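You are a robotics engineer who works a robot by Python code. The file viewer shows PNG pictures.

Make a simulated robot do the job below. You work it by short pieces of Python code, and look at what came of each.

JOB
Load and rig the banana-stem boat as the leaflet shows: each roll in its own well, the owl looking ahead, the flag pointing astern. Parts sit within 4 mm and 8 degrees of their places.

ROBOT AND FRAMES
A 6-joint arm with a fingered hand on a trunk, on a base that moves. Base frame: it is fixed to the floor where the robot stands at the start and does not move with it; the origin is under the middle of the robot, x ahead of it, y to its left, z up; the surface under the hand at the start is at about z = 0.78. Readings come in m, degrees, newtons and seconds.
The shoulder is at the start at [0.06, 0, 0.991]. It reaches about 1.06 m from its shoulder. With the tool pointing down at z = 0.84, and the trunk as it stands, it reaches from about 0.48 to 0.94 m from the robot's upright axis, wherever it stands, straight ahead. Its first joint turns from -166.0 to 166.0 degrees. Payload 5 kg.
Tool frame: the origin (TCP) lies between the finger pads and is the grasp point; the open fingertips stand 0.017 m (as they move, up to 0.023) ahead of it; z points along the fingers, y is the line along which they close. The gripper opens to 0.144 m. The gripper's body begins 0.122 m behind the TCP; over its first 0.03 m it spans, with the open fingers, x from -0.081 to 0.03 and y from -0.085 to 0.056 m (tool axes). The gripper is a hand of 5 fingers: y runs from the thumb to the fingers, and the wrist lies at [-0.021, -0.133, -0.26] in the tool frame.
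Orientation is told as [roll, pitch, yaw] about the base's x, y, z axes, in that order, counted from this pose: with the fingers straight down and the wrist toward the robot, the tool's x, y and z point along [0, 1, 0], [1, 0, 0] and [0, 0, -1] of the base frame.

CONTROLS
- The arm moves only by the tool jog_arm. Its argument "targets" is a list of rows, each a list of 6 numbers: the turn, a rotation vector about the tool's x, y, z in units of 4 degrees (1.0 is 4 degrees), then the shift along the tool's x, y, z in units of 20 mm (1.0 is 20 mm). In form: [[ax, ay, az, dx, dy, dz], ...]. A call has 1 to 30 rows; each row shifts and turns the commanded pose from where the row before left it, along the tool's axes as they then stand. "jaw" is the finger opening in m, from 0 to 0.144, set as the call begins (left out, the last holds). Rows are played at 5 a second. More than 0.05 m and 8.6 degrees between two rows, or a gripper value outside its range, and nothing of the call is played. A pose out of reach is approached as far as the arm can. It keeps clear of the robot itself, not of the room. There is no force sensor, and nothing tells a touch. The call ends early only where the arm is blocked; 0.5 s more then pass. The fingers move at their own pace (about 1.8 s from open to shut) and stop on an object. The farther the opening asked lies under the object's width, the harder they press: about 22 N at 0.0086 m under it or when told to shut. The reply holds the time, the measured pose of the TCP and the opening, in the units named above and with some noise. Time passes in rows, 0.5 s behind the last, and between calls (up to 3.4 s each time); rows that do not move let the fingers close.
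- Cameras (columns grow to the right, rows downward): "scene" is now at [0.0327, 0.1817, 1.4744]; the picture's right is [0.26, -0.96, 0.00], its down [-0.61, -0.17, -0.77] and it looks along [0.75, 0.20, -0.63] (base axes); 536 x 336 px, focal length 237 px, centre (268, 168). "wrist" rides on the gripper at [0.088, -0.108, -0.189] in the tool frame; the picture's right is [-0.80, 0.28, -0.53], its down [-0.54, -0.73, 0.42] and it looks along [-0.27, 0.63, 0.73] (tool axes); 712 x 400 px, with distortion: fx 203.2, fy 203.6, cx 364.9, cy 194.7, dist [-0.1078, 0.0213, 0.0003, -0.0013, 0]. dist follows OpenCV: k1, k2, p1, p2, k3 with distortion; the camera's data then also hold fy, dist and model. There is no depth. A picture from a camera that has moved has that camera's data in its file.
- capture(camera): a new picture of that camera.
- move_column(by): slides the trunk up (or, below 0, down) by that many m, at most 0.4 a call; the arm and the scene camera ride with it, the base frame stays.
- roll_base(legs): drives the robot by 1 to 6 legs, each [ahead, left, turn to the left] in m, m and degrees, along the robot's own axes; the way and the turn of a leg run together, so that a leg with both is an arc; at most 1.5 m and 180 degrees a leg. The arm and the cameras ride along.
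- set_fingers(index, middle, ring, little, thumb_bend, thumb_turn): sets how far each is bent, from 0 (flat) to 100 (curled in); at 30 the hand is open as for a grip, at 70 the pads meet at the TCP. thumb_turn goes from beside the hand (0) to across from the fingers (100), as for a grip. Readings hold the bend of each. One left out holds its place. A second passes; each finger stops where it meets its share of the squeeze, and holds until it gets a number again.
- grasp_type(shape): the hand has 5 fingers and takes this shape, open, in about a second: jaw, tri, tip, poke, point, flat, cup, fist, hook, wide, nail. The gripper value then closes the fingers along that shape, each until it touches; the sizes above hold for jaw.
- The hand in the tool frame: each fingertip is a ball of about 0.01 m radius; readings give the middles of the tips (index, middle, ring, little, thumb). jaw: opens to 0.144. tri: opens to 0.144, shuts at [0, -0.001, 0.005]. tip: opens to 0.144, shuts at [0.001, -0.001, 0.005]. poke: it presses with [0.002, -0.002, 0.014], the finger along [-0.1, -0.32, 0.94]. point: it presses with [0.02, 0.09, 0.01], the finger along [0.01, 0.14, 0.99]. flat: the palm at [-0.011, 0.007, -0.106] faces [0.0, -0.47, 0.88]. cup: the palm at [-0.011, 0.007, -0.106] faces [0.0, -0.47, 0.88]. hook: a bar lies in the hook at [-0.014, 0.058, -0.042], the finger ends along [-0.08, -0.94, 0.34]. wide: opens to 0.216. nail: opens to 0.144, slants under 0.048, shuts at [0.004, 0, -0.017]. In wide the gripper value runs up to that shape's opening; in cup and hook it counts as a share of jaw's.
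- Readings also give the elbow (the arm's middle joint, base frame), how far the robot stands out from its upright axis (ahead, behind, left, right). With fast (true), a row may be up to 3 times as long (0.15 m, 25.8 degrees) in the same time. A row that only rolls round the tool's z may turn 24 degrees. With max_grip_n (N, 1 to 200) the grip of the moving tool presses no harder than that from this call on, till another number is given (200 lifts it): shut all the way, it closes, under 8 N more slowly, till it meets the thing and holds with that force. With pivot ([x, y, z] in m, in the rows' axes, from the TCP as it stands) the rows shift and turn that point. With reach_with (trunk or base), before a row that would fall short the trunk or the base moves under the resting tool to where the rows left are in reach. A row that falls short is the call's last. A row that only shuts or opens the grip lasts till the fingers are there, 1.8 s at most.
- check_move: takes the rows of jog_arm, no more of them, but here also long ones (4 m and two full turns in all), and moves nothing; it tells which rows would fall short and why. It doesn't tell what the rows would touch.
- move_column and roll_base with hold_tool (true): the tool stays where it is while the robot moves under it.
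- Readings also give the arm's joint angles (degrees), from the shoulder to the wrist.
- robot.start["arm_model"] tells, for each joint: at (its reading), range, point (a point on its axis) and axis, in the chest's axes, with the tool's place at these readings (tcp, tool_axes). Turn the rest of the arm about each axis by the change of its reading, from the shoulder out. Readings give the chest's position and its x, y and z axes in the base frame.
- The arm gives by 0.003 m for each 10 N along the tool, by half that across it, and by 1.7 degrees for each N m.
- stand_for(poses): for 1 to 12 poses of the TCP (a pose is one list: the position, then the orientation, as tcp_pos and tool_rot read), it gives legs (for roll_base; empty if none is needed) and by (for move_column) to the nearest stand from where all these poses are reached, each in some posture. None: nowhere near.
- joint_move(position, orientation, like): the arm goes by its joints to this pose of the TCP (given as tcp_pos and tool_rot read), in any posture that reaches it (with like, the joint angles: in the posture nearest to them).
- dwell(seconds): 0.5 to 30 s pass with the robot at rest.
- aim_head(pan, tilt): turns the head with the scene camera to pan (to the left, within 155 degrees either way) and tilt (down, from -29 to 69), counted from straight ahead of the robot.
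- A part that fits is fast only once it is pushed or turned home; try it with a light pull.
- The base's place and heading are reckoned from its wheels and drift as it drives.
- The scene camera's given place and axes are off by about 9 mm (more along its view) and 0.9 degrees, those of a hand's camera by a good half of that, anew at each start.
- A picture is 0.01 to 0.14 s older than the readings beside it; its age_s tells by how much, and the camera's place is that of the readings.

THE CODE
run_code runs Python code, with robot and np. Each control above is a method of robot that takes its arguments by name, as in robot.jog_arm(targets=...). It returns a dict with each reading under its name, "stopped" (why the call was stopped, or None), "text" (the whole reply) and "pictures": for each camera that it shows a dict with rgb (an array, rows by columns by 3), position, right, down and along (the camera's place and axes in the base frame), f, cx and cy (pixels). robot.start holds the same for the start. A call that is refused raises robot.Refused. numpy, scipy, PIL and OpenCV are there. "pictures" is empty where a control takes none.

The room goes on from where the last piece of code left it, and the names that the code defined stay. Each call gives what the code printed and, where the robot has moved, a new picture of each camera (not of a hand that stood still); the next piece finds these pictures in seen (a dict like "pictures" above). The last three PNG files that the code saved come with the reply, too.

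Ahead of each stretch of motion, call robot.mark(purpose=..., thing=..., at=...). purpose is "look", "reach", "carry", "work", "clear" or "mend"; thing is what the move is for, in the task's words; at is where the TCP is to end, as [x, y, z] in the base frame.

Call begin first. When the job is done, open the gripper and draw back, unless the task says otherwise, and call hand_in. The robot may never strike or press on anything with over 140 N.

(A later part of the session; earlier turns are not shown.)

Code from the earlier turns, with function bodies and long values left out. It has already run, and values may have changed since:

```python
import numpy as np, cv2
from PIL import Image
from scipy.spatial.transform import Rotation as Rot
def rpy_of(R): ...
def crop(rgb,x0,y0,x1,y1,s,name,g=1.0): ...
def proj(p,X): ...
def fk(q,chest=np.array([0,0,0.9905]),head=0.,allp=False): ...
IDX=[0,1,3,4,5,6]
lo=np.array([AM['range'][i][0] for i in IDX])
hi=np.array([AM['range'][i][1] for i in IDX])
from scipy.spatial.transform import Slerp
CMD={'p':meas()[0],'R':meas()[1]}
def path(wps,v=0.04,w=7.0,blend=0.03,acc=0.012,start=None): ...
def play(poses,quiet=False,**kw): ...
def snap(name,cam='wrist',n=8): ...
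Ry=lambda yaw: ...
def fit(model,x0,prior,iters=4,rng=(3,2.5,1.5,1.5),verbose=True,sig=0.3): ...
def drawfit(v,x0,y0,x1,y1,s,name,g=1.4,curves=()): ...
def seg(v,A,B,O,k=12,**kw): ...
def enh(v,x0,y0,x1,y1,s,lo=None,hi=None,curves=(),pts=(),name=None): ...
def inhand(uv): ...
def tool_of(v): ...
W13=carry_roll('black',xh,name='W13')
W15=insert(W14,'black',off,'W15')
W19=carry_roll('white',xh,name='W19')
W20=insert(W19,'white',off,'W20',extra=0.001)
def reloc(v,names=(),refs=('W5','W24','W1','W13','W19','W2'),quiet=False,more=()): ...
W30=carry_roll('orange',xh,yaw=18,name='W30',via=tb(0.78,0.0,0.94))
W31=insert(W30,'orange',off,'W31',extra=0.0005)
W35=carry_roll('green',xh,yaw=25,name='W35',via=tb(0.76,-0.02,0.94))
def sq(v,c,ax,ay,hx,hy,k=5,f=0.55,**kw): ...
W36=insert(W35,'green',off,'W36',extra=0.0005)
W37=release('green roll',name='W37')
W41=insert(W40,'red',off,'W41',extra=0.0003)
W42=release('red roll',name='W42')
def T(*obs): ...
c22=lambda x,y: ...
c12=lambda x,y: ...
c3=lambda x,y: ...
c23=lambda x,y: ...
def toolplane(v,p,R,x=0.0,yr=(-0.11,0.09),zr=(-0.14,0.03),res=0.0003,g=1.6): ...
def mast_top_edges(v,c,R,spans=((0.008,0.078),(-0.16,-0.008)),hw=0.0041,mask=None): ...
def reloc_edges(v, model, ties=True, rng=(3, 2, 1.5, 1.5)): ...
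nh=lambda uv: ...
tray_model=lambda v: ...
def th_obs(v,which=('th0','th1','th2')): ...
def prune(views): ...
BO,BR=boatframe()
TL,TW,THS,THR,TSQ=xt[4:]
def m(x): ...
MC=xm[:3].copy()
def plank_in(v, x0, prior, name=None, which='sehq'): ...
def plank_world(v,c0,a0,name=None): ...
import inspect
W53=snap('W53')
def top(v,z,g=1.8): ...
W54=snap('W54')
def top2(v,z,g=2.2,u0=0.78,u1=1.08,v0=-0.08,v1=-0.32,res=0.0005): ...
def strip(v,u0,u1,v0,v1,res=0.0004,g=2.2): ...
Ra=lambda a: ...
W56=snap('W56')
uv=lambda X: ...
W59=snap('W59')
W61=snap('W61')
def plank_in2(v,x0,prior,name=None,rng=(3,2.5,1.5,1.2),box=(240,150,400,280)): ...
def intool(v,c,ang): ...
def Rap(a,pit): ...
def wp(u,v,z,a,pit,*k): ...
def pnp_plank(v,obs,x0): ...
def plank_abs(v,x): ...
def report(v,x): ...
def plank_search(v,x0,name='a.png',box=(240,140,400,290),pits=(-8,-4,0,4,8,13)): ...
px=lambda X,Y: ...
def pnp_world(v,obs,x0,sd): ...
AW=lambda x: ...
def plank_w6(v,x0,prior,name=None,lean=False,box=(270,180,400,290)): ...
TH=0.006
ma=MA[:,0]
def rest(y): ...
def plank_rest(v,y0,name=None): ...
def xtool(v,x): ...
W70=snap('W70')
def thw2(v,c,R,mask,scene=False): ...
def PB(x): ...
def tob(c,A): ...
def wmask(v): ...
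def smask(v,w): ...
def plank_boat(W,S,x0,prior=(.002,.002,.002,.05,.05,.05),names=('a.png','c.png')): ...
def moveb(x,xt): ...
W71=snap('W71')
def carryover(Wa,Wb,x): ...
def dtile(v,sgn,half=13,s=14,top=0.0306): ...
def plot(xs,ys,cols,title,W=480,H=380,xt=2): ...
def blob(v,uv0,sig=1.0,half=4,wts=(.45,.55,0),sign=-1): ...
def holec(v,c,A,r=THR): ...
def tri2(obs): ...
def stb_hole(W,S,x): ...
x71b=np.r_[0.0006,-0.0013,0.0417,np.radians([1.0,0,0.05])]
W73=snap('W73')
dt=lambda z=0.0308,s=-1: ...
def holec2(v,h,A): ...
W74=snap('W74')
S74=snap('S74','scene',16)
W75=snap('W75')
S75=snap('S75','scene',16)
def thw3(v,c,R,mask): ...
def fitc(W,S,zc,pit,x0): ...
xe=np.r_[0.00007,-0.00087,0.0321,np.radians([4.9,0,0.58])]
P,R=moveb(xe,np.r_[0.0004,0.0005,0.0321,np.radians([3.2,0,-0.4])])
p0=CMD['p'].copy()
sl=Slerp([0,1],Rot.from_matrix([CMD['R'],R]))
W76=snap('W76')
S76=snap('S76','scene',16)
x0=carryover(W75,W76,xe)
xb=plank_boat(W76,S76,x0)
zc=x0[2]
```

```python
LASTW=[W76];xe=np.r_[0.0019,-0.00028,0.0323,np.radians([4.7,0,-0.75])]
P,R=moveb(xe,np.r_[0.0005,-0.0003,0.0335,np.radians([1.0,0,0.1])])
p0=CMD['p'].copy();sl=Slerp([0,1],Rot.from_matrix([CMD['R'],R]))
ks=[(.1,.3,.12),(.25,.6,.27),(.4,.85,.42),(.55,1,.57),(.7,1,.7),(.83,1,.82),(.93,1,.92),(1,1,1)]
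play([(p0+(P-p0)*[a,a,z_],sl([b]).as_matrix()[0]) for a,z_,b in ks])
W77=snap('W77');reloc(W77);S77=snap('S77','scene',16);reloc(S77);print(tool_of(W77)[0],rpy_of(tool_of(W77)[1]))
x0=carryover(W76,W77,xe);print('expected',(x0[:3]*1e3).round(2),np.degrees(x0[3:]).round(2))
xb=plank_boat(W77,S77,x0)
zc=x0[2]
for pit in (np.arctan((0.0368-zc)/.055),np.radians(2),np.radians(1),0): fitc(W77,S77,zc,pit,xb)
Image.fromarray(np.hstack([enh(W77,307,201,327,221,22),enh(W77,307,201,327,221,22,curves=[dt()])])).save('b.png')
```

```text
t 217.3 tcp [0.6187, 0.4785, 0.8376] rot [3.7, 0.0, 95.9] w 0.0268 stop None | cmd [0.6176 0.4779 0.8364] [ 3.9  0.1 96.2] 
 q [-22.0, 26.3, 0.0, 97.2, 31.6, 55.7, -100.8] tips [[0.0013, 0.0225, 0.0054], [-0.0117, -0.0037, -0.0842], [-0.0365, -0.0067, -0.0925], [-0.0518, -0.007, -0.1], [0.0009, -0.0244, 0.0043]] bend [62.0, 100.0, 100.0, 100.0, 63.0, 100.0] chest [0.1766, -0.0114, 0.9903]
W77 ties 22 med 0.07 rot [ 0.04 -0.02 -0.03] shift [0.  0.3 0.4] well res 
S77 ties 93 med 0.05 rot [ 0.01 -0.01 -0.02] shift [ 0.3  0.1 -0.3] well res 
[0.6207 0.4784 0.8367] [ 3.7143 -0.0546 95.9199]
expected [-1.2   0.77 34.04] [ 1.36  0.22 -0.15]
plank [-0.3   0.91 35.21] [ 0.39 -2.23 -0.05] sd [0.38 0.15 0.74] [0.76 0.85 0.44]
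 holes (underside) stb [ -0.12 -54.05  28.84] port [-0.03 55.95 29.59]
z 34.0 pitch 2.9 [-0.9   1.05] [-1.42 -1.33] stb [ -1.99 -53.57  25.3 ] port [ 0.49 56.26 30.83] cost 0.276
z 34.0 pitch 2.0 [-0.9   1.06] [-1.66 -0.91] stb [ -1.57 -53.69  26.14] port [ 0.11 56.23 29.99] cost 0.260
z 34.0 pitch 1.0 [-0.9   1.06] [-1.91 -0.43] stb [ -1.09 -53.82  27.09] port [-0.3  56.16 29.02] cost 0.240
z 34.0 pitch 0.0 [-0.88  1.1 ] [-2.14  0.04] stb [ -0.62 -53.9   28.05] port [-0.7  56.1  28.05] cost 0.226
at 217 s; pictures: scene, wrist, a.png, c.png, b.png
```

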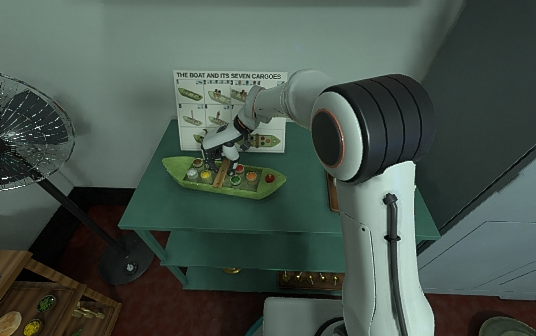

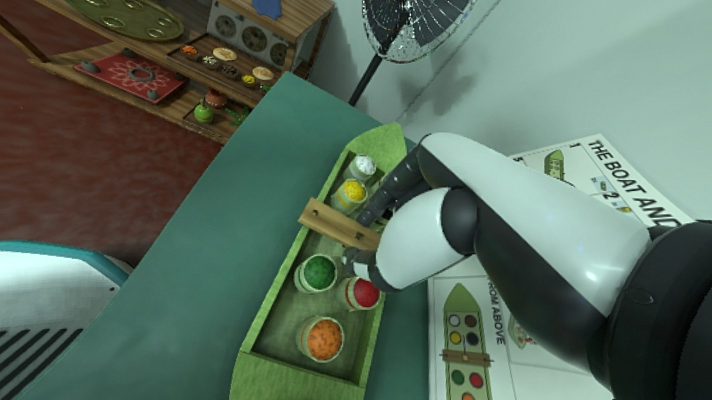

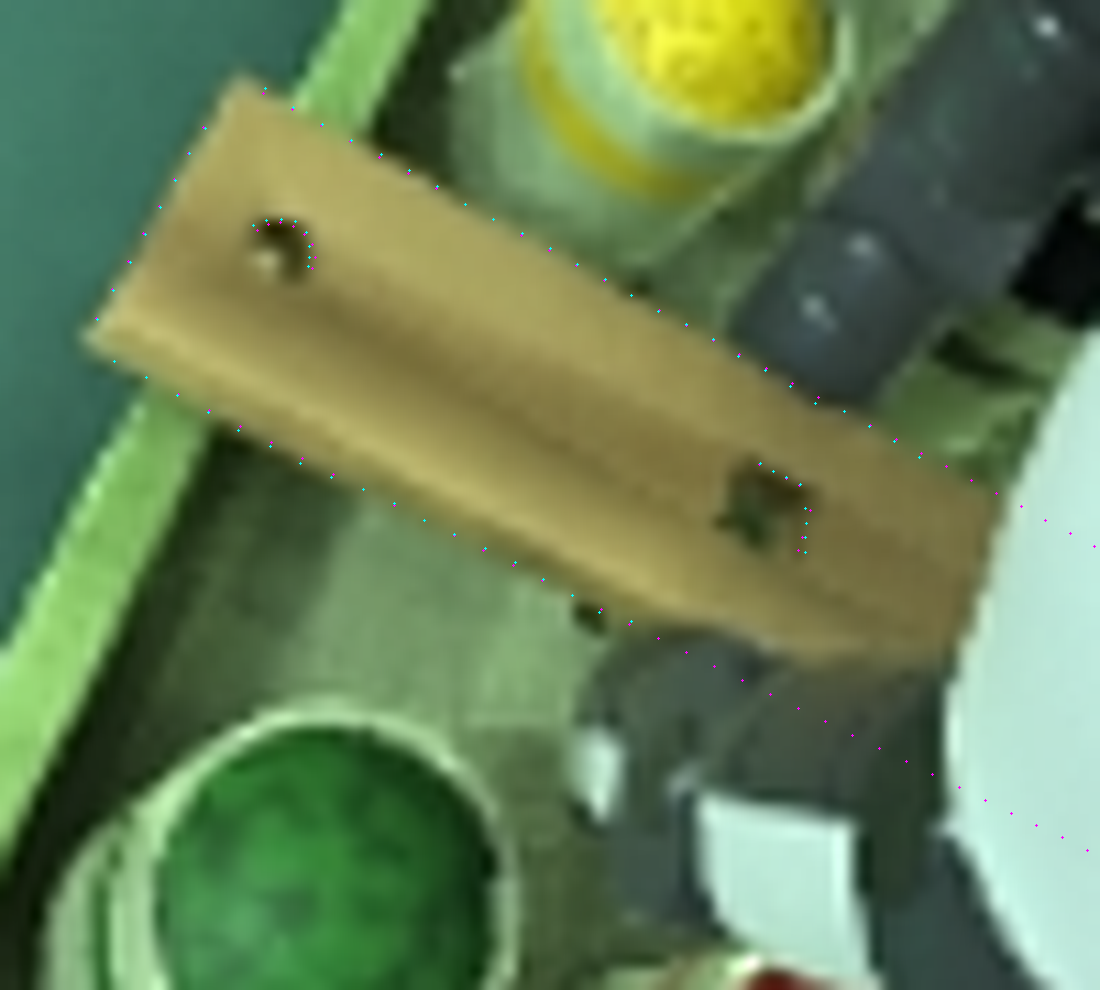

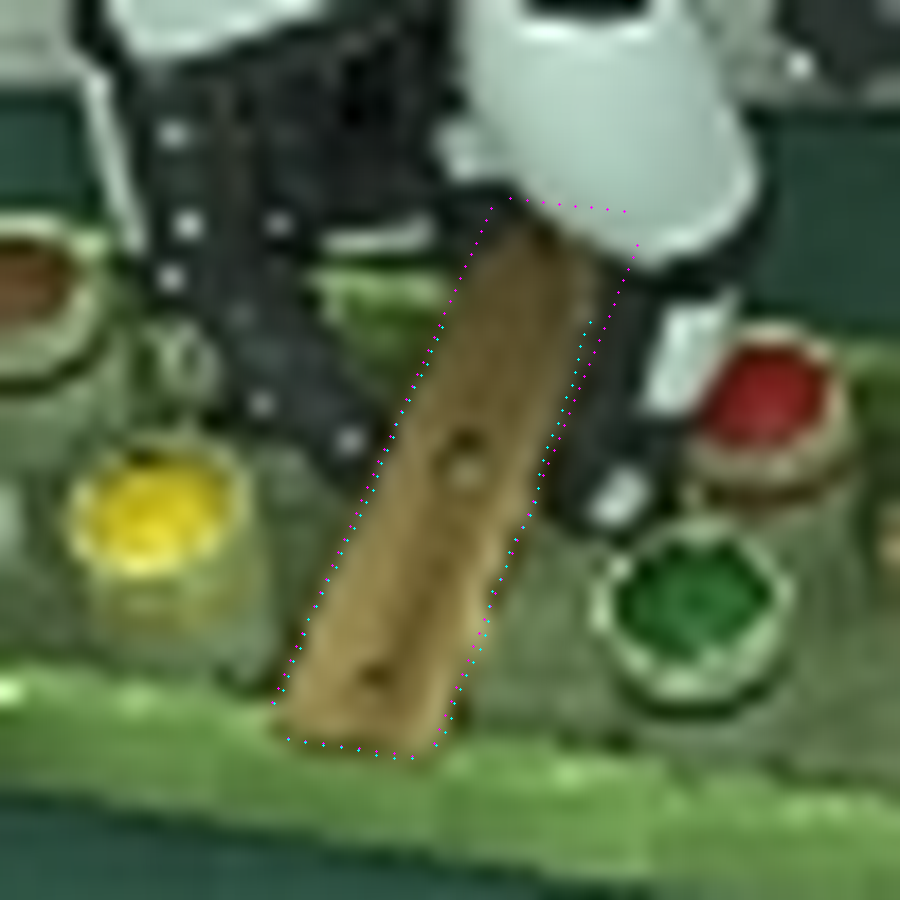

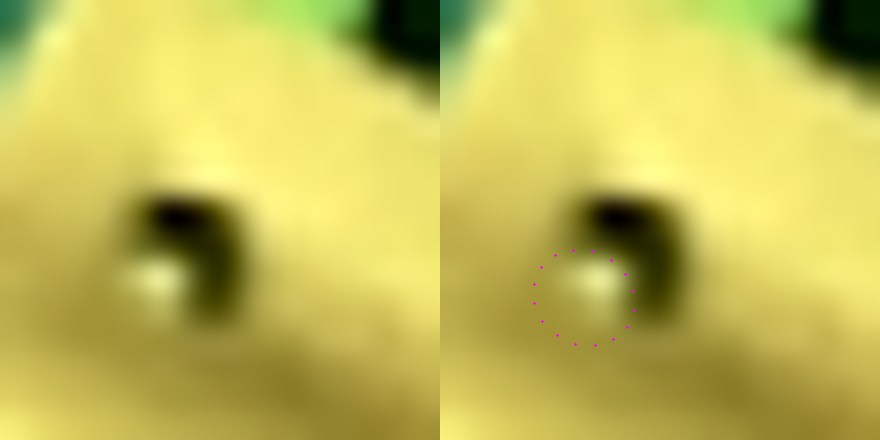

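```python
p0=CMD['p'].copy();R=CMD['R'];lat=BR@np.r_[0.0003,-0.0005,0]
play([(p0+lat*a-[0,0,dz],R) for a,dz in ((.2,.0008),(.5,.002),(.8,.0034),(1,.0047),(1,.0055))])
W78=snap('W78');reloc(W78);S78=snap('S78','scene',16);reloc(S78);print(tool_of(W78)[0],rpy_of(tool_of(W78)[1]))
xe=np.r_[-0.0006,0.001,0.0345,np.radians([0.2,0,0])]
x0=carryover(W77,W78,xe);print('expected',(x0[:3]*1e3).round(2),np.degrees(x0[3:]).round(2))
xb=plank_boat(W78,S78,x0)
Image.fromarray(np.hstack([enh(W78,307,201,327,221,22),enh(W78,307,201,327,221,22,curves=[dt()])])).save('b.png')
```

```text
t 218.7 tcp [0.6188, 0.4776, 0.8309] rot [3.8, 0.0, 95.9] w 0.0268 stop None | cmd [0.6171 0.4775 0.8309] [ 3.9  0.1 96.2] 
 q [-22.0, 26.7, 0.0, 97.5, 32.3, 55.1, -101.3] tips [[0.0013, 0.0225, 0.0054], [-0.0117, -0.0037, -0.0842], [-0.0365, -0.0067, -0.0925], [-0.0518, -0.007, -0.1], [0.0009, -0.0244, 0.0043]] bend [62.0, 100.0, 100.0, 100.0, 63.0, 100.0] chest [0.1766, -0.0114, 0.9903]
W78 ties 22 med 0.07 rot [-0.01  0.04 -0.06] shift [ 0.7  0.2 -1.4] well res 
S78 ties 96 med 0.06 rot [ 0.01 -0.01 -0.02] shift [ 0.4  0.2 -0.3] well res 
[0.6202 0.478  0.8305] [ 3.7479 -0.0423 95.9601]
expected [-0.31  0.44 28.32] [ 0.17 -0.01  0.04]
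plank [-0.81  0.57 27.52] [-1.66 -1.64  0.78] sd [0.54 0.13 1.06] [0.95 0.91 0.54]
 holes (underside) stb [  0.08 -54.58  23.14] port [-1.36 55.37 19.92]
at 219 s; pictures: scene, wrist, a.png, c.png, b.png
```

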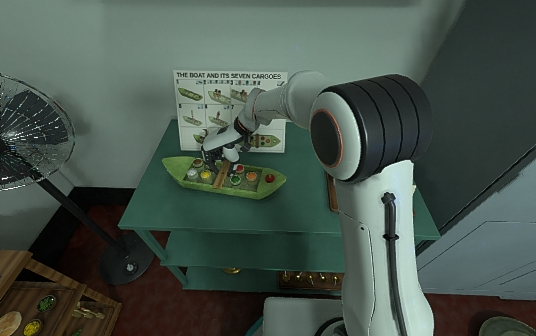

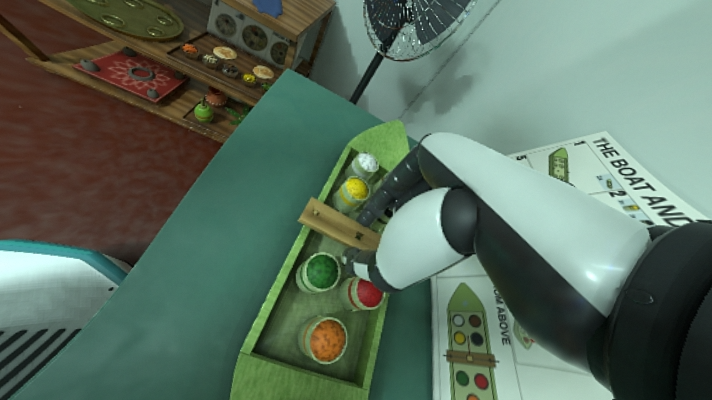

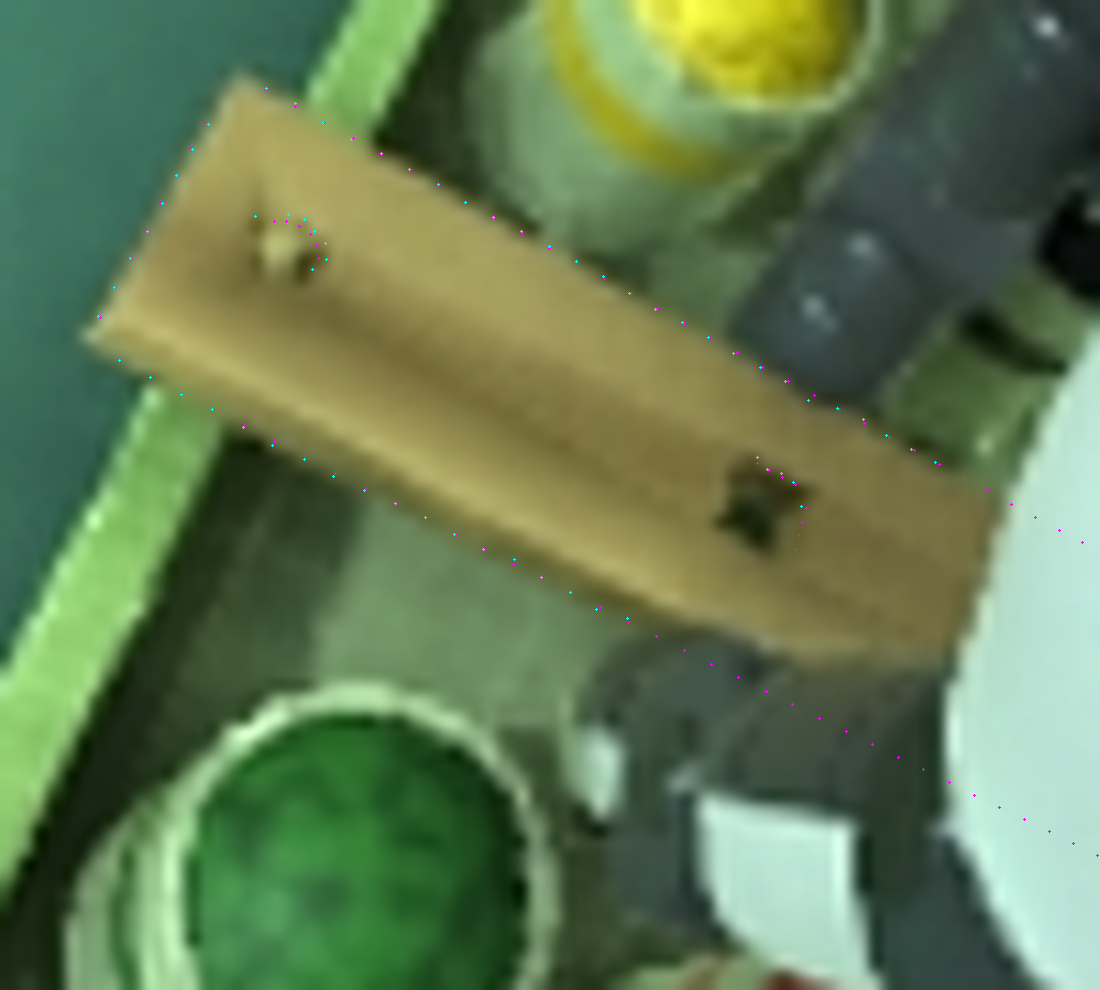

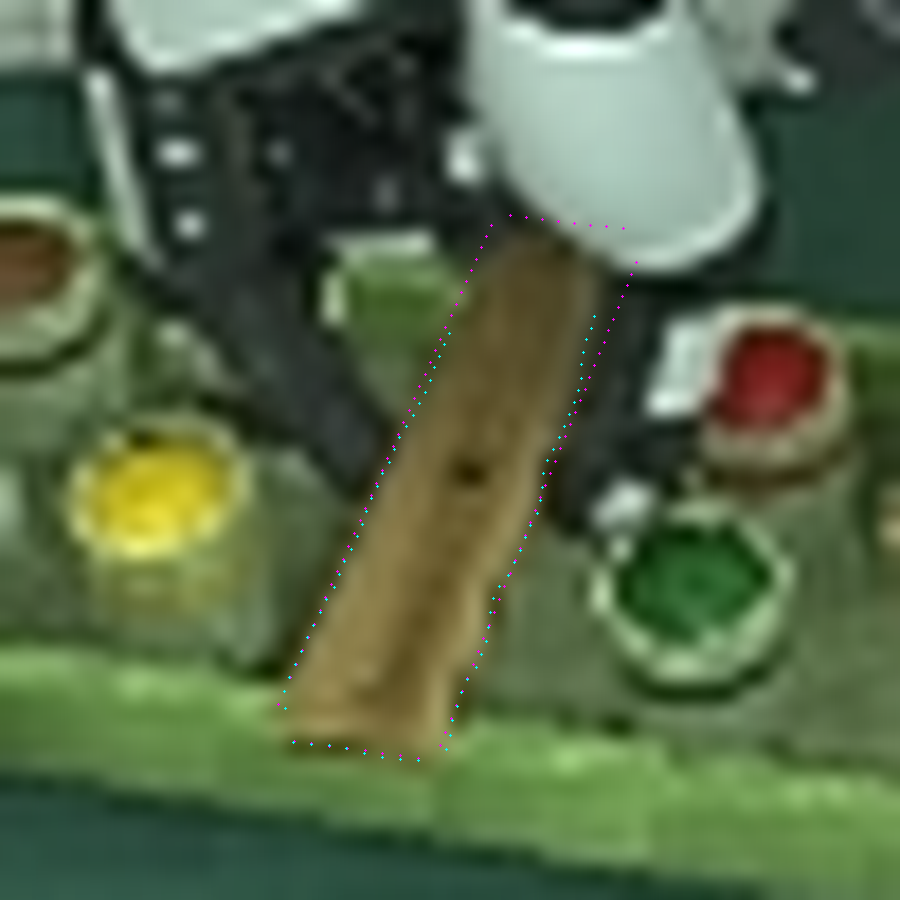

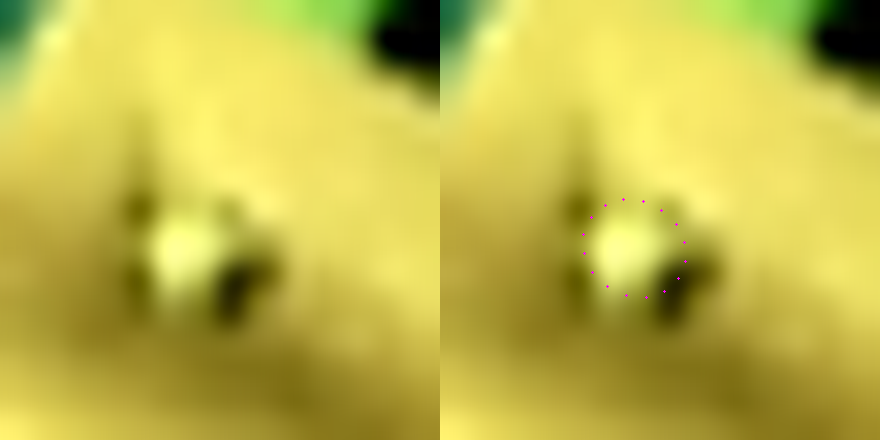

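```python
robot.mark(purpose="work",thing="cross-plank (thwart): press home on the dowels",at=[float(BO[0]),float(BO[1]),0.825])
p0=CMD['p'].copy();R=CMD['R']
play([(p0-[0,0,dz],R) for dz in (.0012,.0028,.0043,.0055,.0062)])
W79=snap('W79');reloc(W79);S79=snap('S79','scene',16);reloc(S79);print(tool_of(W79)[0],rpy_of(tool_of(W79)[1]))
x0=carryover(W77,W79,xe);print('expected',(x0[:3]*1e3).round(2),np.degrees(x0[3:]).round(2))
xb=plank_boat(W79,S79,x0)
Image.fromarray(np.hstack([enh(W79,307,201,327,221,22),enh(W79,307,201,327,221,22,curves=[dt()])])).save('b.png')
```

```text
t 219.8 tcp [0.6185, 0.4777, 0.8282] rot [3.8, -0.1, 95.9] w 0.0275 stop None | cmd [0.6171 0.4775 0.8247] [ 3.9  0.1 96.2] 
 q [-22.0, 27.0, 0.0, 97.6, 32.8, 54.7, -101.7] tips [[0.0016, 0.0232, 0.005], [-0.0117, -0.0037, -0.0842], [-0.0365, -0.0067, -0.0925], [-0.0518, -0.007, -0.1], [0.0009, -0.0244, 0.0043]] bend [63.0, 100.0, 100.0, 100.0, 63.0, 100.0] chest [0.1765, -0.0116, 0.9903]
W79 ties 22 med 0.06 rot [ 0.04  0.01 -0.03] shift [-0.2 -0.4 -0.6] well res 
S79 ties 94 med 0.05 rot [ 0.   -0.01 -0.02] shift [ 0.3  0.1 -0.3] well res 
[0.6202 0.4785 0.827 ] [ 3.7342 -0.1178 95.8736]
expected [-0.77  0.53 24.85] [ 0.18  0.06 -0.05]
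plank [ 0.3   0.88 26.69] [-0.29 -1.66  0.78] sd [0.35 0.14 0.68] [0.74 0.84 0.43]
 holes (underside) stb [  1.21 -54.15  20.98] port [-0.28 55.84 20.4 ]
at 220 s; pictures: scene, wrist, a.png, c.png, b.png
```

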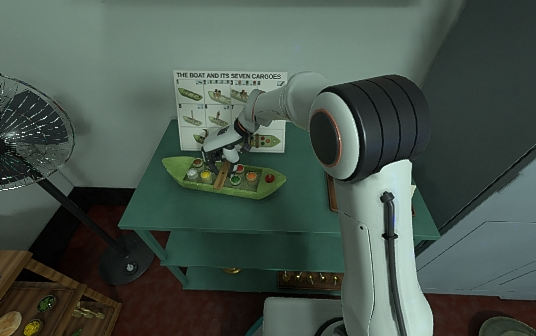

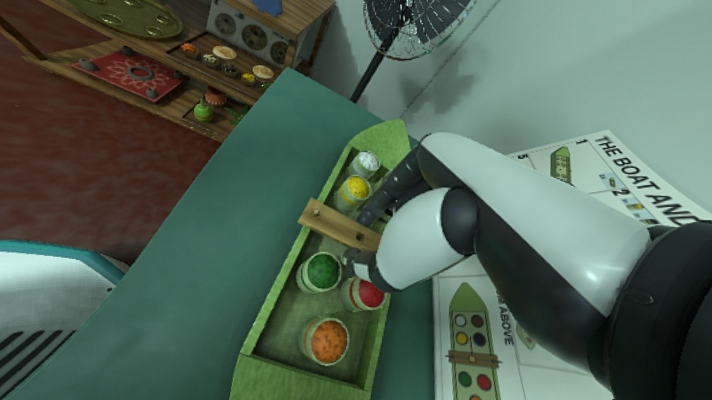

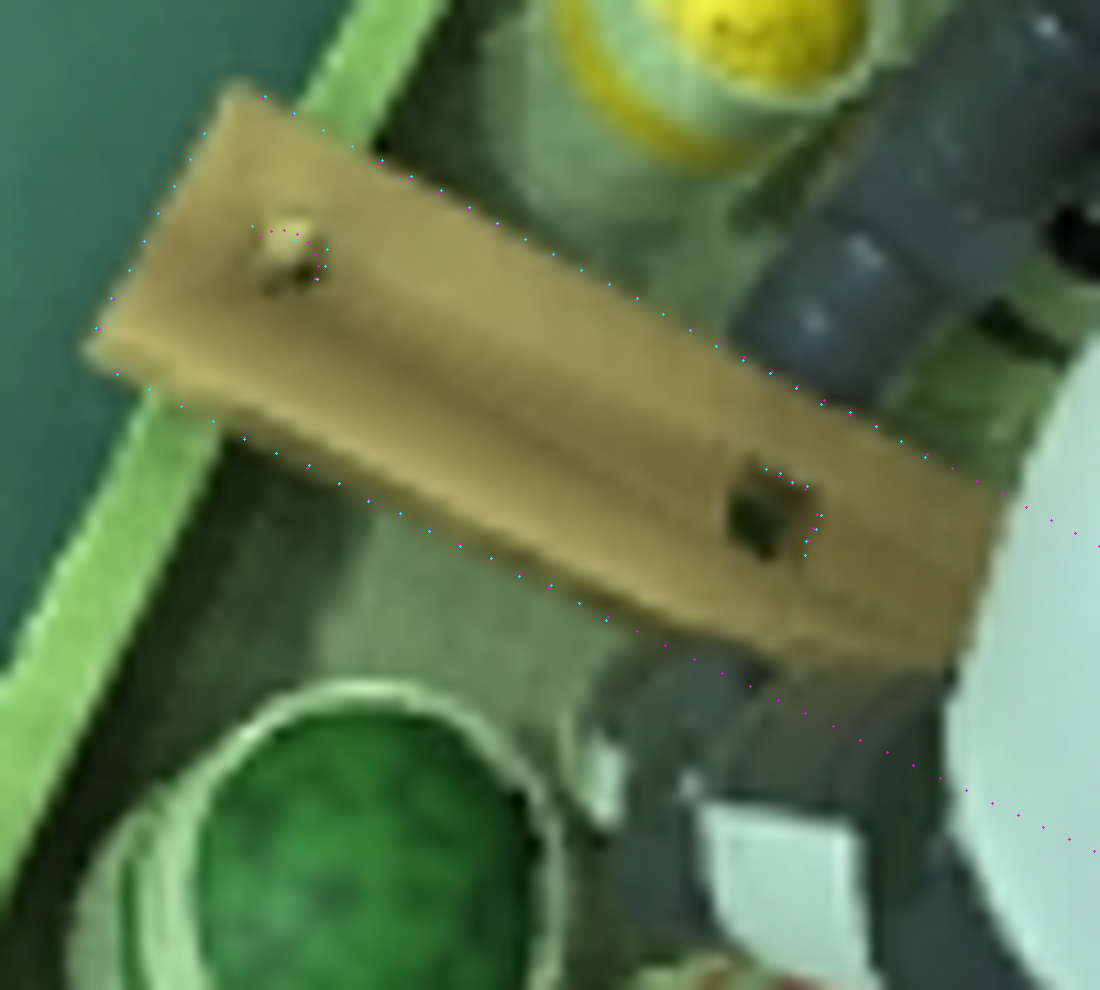

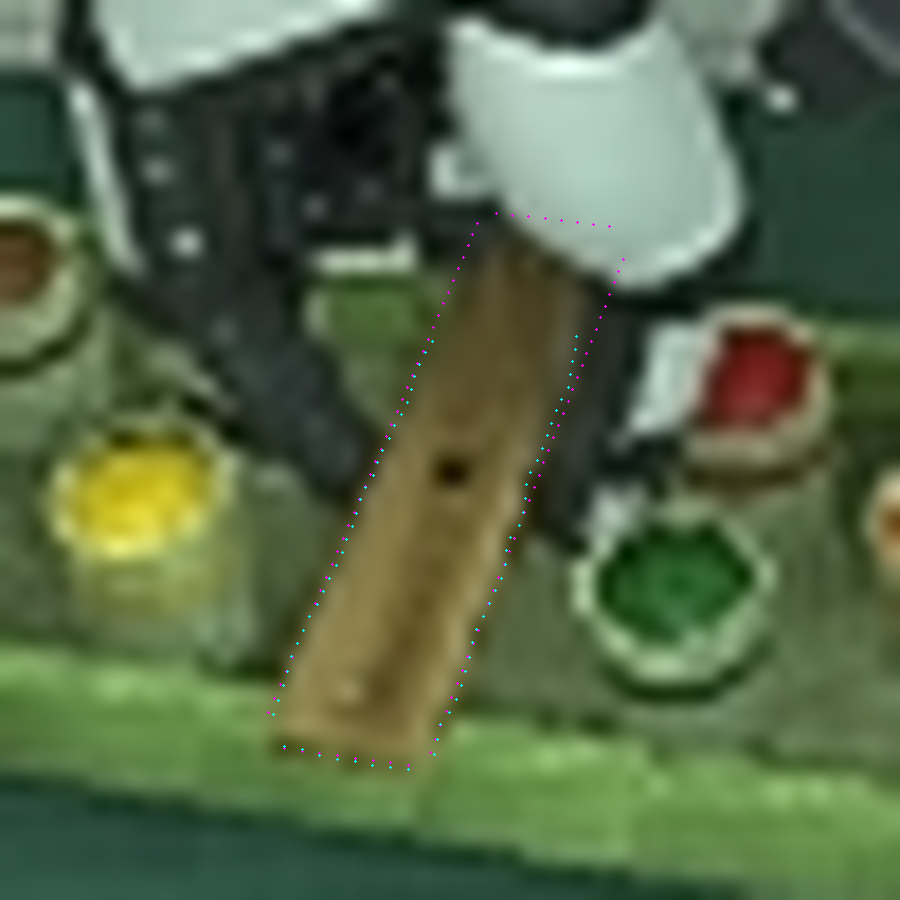

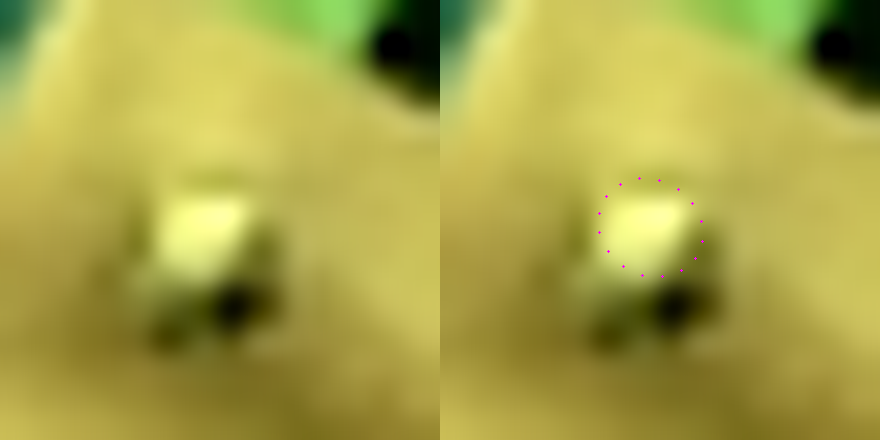

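```python
def gun(x,views):
    out=[]
    for v in views:
        w=BR.T@(v['position']-BO);m=lambda uv:~inhand(uv)
        for sg in (1,-1):
            # inner top edge is a silhouette when the camera is outboard of it; otherwise a crease
            out.append(seg(v,BO+BR@[-0.03,x[3]+sg*x[1],x[0]],BO+BR@[0.03,x[3]+sg*x[1],x[0]],-sg*BR[:,1],16,o={'wts':(.3,.6,.1),'pol':-1,'thr':8},mask=m))
    return out
vs=[W13,W15,W19,W20,W30,W31,W35,W36,W37,W41,W42,W70]
x=fit(lambda x:gun(x,vs),[0.019,0.052,0,0],[.004,.003,1e-5,.001],rng=(3,2,1.5,1.2))
ims=[]
for v in (W19,W20,W31,W41,W42,W36):
    u=proj(v,BO+BR@[0,-0.055,0.02])[0].astype(int);ims.append(drawfit(v,u[0]-20,u[1]-20,u[0]+20,u[1]+20,10,None,g=1.1))
Image.fromarray(np.vstack([np.hstack(ims[:3]),np.hstack(ims[3:])])).save('a.png')
for zc in (24,25,26,27): fitc(W79,S79,zc/1e3,0,xb)
```

```text
fit [ 0.0183  0.0509  0.     -0.0004] sd*1e3 [0.13 0.05 0.01 0.08] n 248 mad px 0.23
z 24.0 pitch 0.0 [-0.95  0.95] [0.   0.62] stb [ -0.35 -54.04  18.02] port [-1.55 55.95 18.01] cost 0.227
z 25.0 pitch 0.0 [-0.45  0.93] [-0.3  0.6] stb [  0.15 -54.06  19.02] port [-0.99 55.93 19.01] cost 0.209
z 26.0 pitch 0.0 [0.06 0.82] [-0.7   0.55] stb [  0.66 -54.17  20.01] port [-0.39 55.82 20.  ] cost 0.193
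z 27.0 pitch 0.0 [0.55 0.73] [-1.23  0.55] stb [  1.2  -54.26  21.  ] port [ 0.15 55.73 20.99] cost 0.193
at 220 s; pictures: a.png
```

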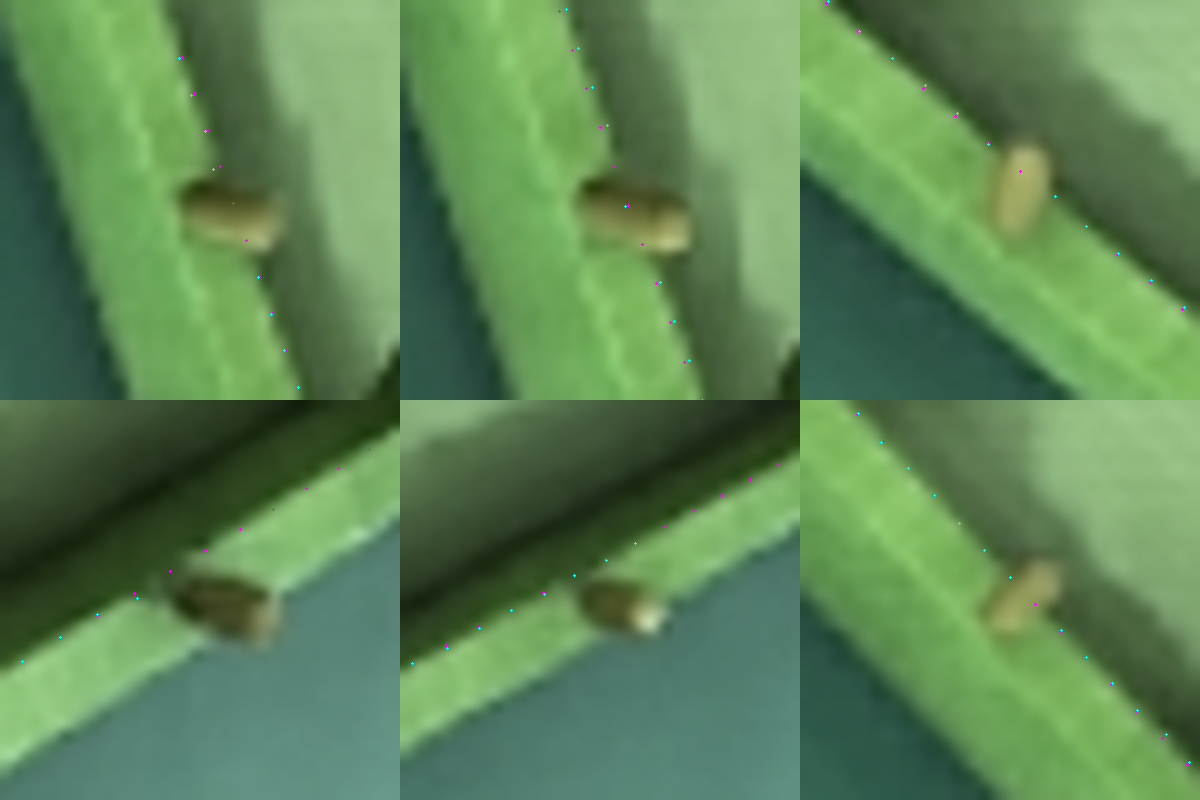

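```python
p=CMD['p'].copy();R=CMD['R']
robot.mark(purpose="clear",thing="cross-plank (thwart)",at=[float(p[0]),float(p[1]),0.89])
s=(p+[0,0,0.003],R)
play([(p+[0,0,0.002],R),s,s,s]+path([(p+[0,0,0.022],R,0.008),(p+[0.004,-0.012,0.07],Ry(97),0.02)],start=s,acc=0.004,blend=0.01),jaw=0.033)
W80=snap('W80');reloc(W80);S80=snap('S80','scene',16);reloc(S80);print(tool_of(W80)[0],rpy_of(tool_of(W80)[1]))
crop(W80['rgbf'],270,170,410,310,8,'b.png',1.3)
xp=np.r_[0.0003,0.0003,0.0248,0,0,0]
hm=lambda uv:wmask(W80)(uv)&~inhand(uv)
xp=fit(lambda x:thw3(W80,*PB(x),hm)+thw2(S80,*PB(x),lambda uv:np.ones(len(uv),bool),True),xp,(.003,.003,.003,.03,.01,.05),rng=(2.5,2,1.5),verbose=False)
print((xp[:3]*1e3).round(2),np.degrees(xp[3:]).round(2),(fit.sd[:3]*1e3).round(2),np.degrees(fit.sd[3:]).round(2))
drawfit(W80,280,190,380,290,11,'a.png',g=1.2);u=proj(S80,PB(xp)[0])[0].astype(int);drawfit(S80,u[0]-25,u[1]-25,u[0]+25,u[1]+25,18,'c.png',g=1.3)
```

```text
t 222.7 tcp [0.6223, 0.4653, 0.8968] rot [0.3, 0.1, 96.7] w 0.0331 stop None | cmd [0.6211 0.4655 0.8947] [ 0.  0. 97.] 
 q [-21.5, 19.7, 0.0, 97.6, 26.5, 58.7, -98.7] tips [[0.0013, 0.0268, 0.006], [-0.0119, -0.0053, -0.0668], [-0.0344, -0.009, -0.0794], [-0.0522, -0.0128, -0.0886], [0.0002, -0.0283, 0.0041]] bend [60.0, 93.0, 95.0, 96.0, 61.0, 100.0] chest [0.1765, -0.0115, 0.9903]
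W80 ties 21 med 0.1 rot [ 0.09  0.04 -0.01] shift [-0.3  0.4 -0.1] well res 
S80 ties 69 med 0.05 rot [ 0.01 -0.   -0.03] shift [ 0.5  0.3 -0.3] well res 
[0.6243 0.4647 0.8951] [ 0.1849 -0.0029 96.7002]
[ 0.31  0.76 25.74] [ 0.13 -0.43  0.19] [0.22 0.14 0.46] [0.39 0.51 0.21]
at 223 s; pictures: scene, wrist, b.png, a.png, c.png
```

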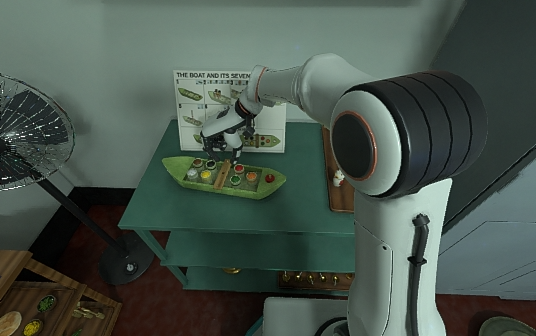

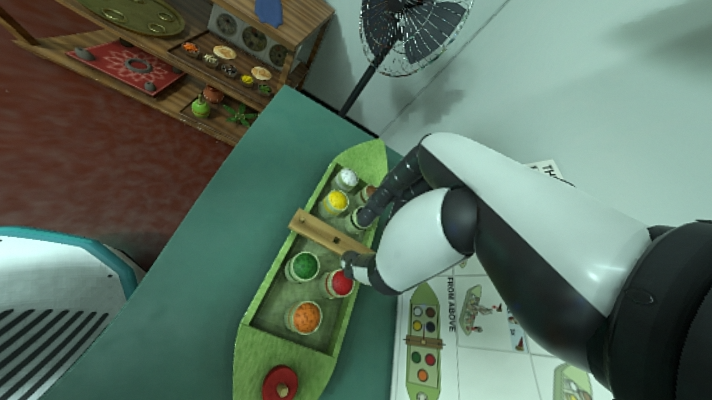

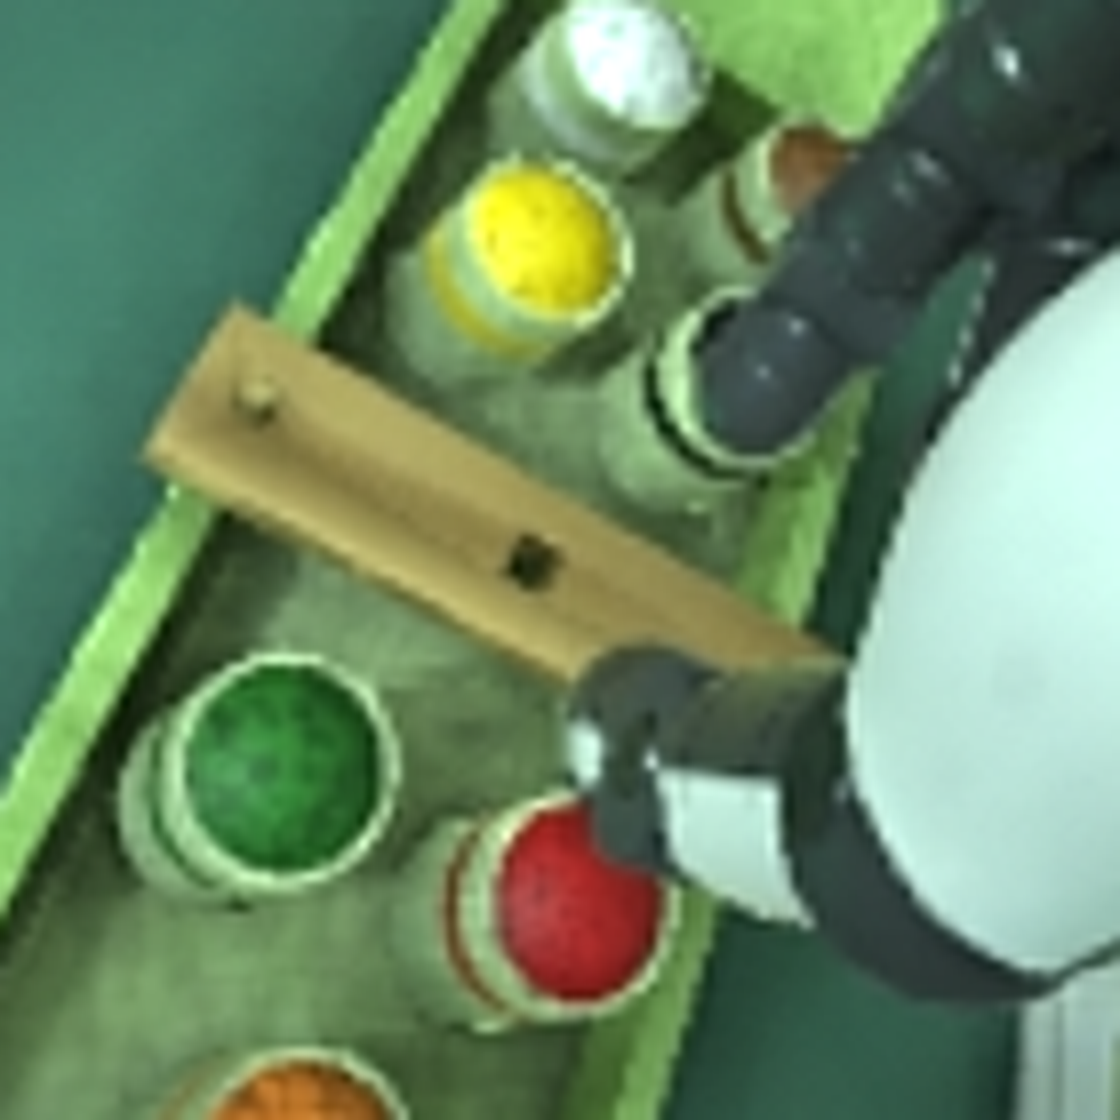

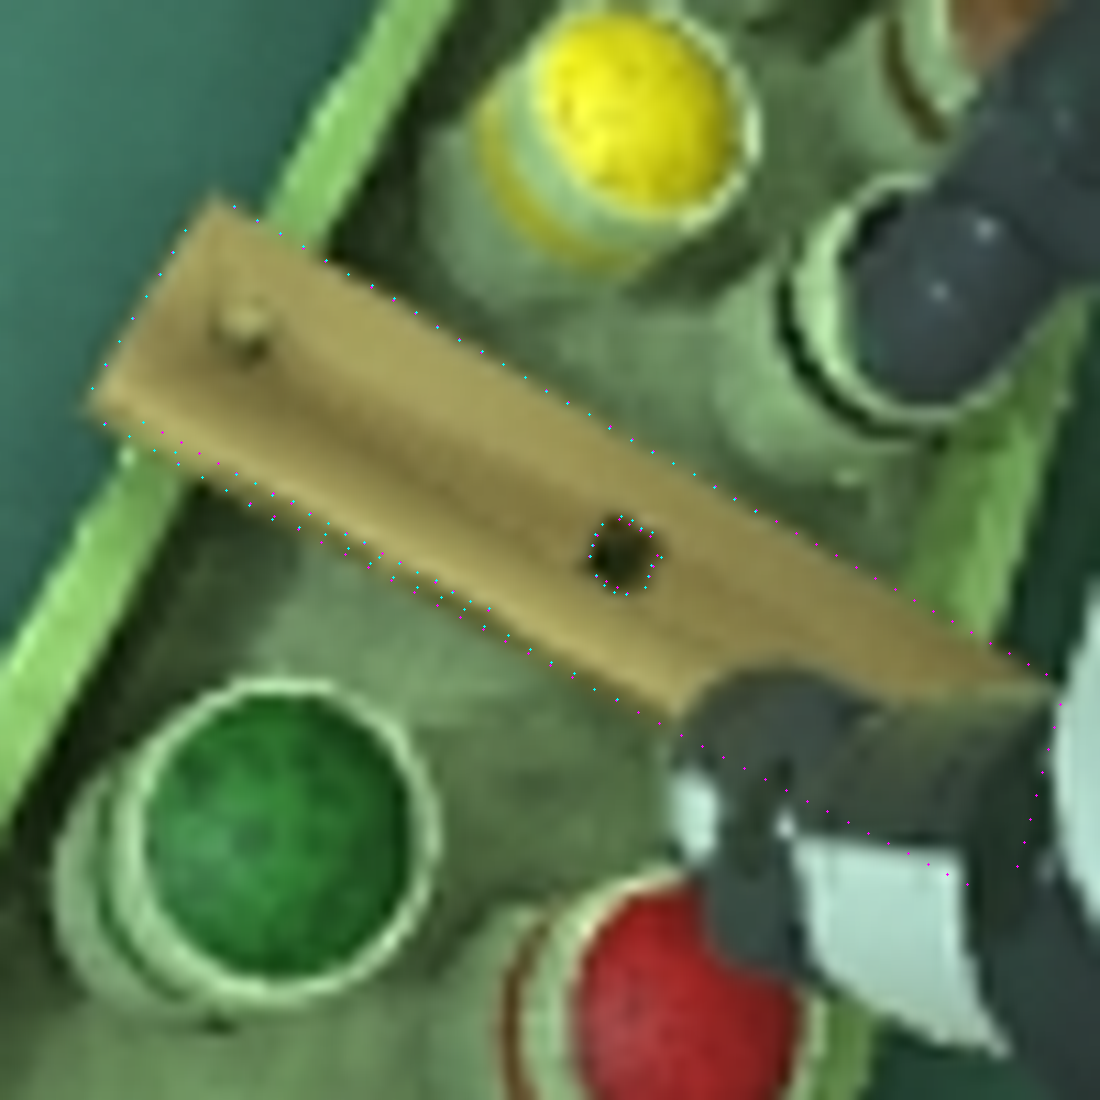

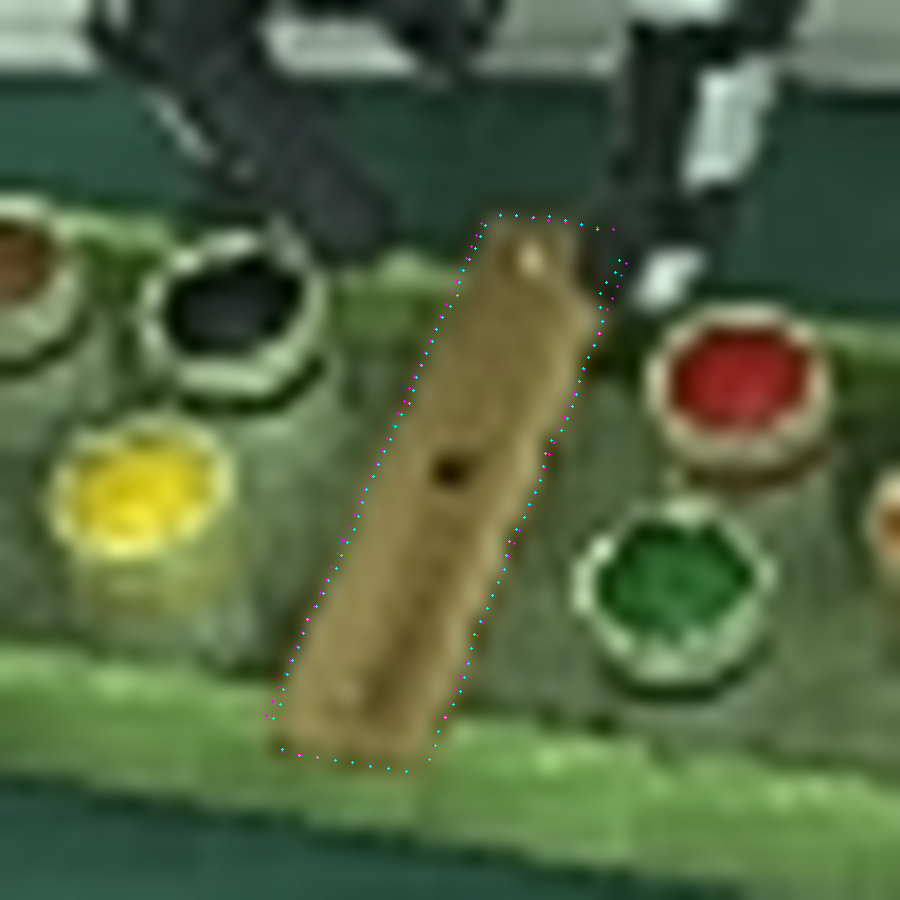

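```python
XP=xp.copy()
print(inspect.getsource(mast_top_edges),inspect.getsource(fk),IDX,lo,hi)
print(robot.start['arm_model'])
ims=[]
for v,X in ((W59,MC+0.083*ma),(W59,MC),(W56,MC),(W56,MC-0.165*ma),(W54,MC-0.165*ma),(W61,MC+0.083*ma),(W61,MC),(W53,MC-0.165*ma)):
    u=proj(v,X)[0].astype(int);ims.append(enh(v,u[0]-18,u[1]-18,u[0]+18,u[1]+18,10))
Image.fromarray(np.vstack([np.hstack(ims[:4]),np.hstack(ims[4:])])).save('a.png')
```

```text
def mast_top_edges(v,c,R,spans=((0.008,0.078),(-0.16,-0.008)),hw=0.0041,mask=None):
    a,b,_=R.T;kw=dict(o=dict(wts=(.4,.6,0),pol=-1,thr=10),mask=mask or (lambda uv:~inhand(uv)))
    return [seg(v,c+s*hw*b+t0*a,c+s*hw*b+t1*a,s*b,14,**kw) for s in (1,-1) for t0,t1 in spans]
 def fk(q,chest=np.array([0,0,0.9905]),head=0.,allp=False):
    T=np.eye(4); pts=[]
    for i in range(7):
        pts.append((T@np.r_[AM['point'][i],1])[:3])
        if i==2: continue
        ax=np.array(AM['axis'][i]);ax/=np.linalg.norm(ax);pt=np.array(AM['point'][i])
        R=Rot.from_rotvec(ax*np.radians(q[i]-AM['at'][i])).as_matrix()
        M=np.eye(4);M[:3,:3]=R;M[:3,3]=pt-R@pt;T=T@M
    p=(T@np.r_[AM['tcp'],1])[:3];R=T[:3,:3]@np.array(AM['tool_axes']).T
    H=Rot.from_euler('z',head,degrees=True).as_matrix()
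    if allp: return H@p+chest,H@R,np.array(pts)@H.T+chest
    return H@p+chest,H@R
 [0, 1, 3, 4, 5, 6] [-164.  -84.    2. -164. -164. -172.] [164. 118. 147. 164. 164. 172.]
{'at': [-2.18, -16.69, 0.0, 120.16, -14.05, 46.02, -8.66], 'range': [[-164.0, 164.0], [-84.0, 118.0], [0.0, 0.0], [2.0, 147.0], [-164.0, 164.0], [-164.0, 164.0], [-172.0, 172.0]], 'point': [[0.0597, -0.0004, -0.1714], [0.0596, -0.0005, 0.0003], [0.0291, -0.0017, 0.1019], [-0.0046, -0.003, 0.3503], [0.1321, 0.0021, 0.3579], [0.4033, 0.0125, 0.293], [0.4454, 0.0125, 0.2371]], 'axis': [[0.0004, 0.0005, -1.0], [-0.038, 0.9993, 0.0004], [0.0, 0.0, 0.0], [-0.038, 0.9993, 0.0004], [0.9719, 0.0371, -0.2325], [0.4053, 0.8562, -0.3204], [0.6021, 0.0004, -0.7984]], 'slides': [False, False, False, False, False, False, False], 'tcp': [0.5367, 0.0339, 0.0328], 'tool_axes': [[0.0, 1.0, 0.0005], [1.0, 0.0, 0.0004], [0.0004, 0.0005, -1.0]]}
at 223 s; pictures: a.png
```

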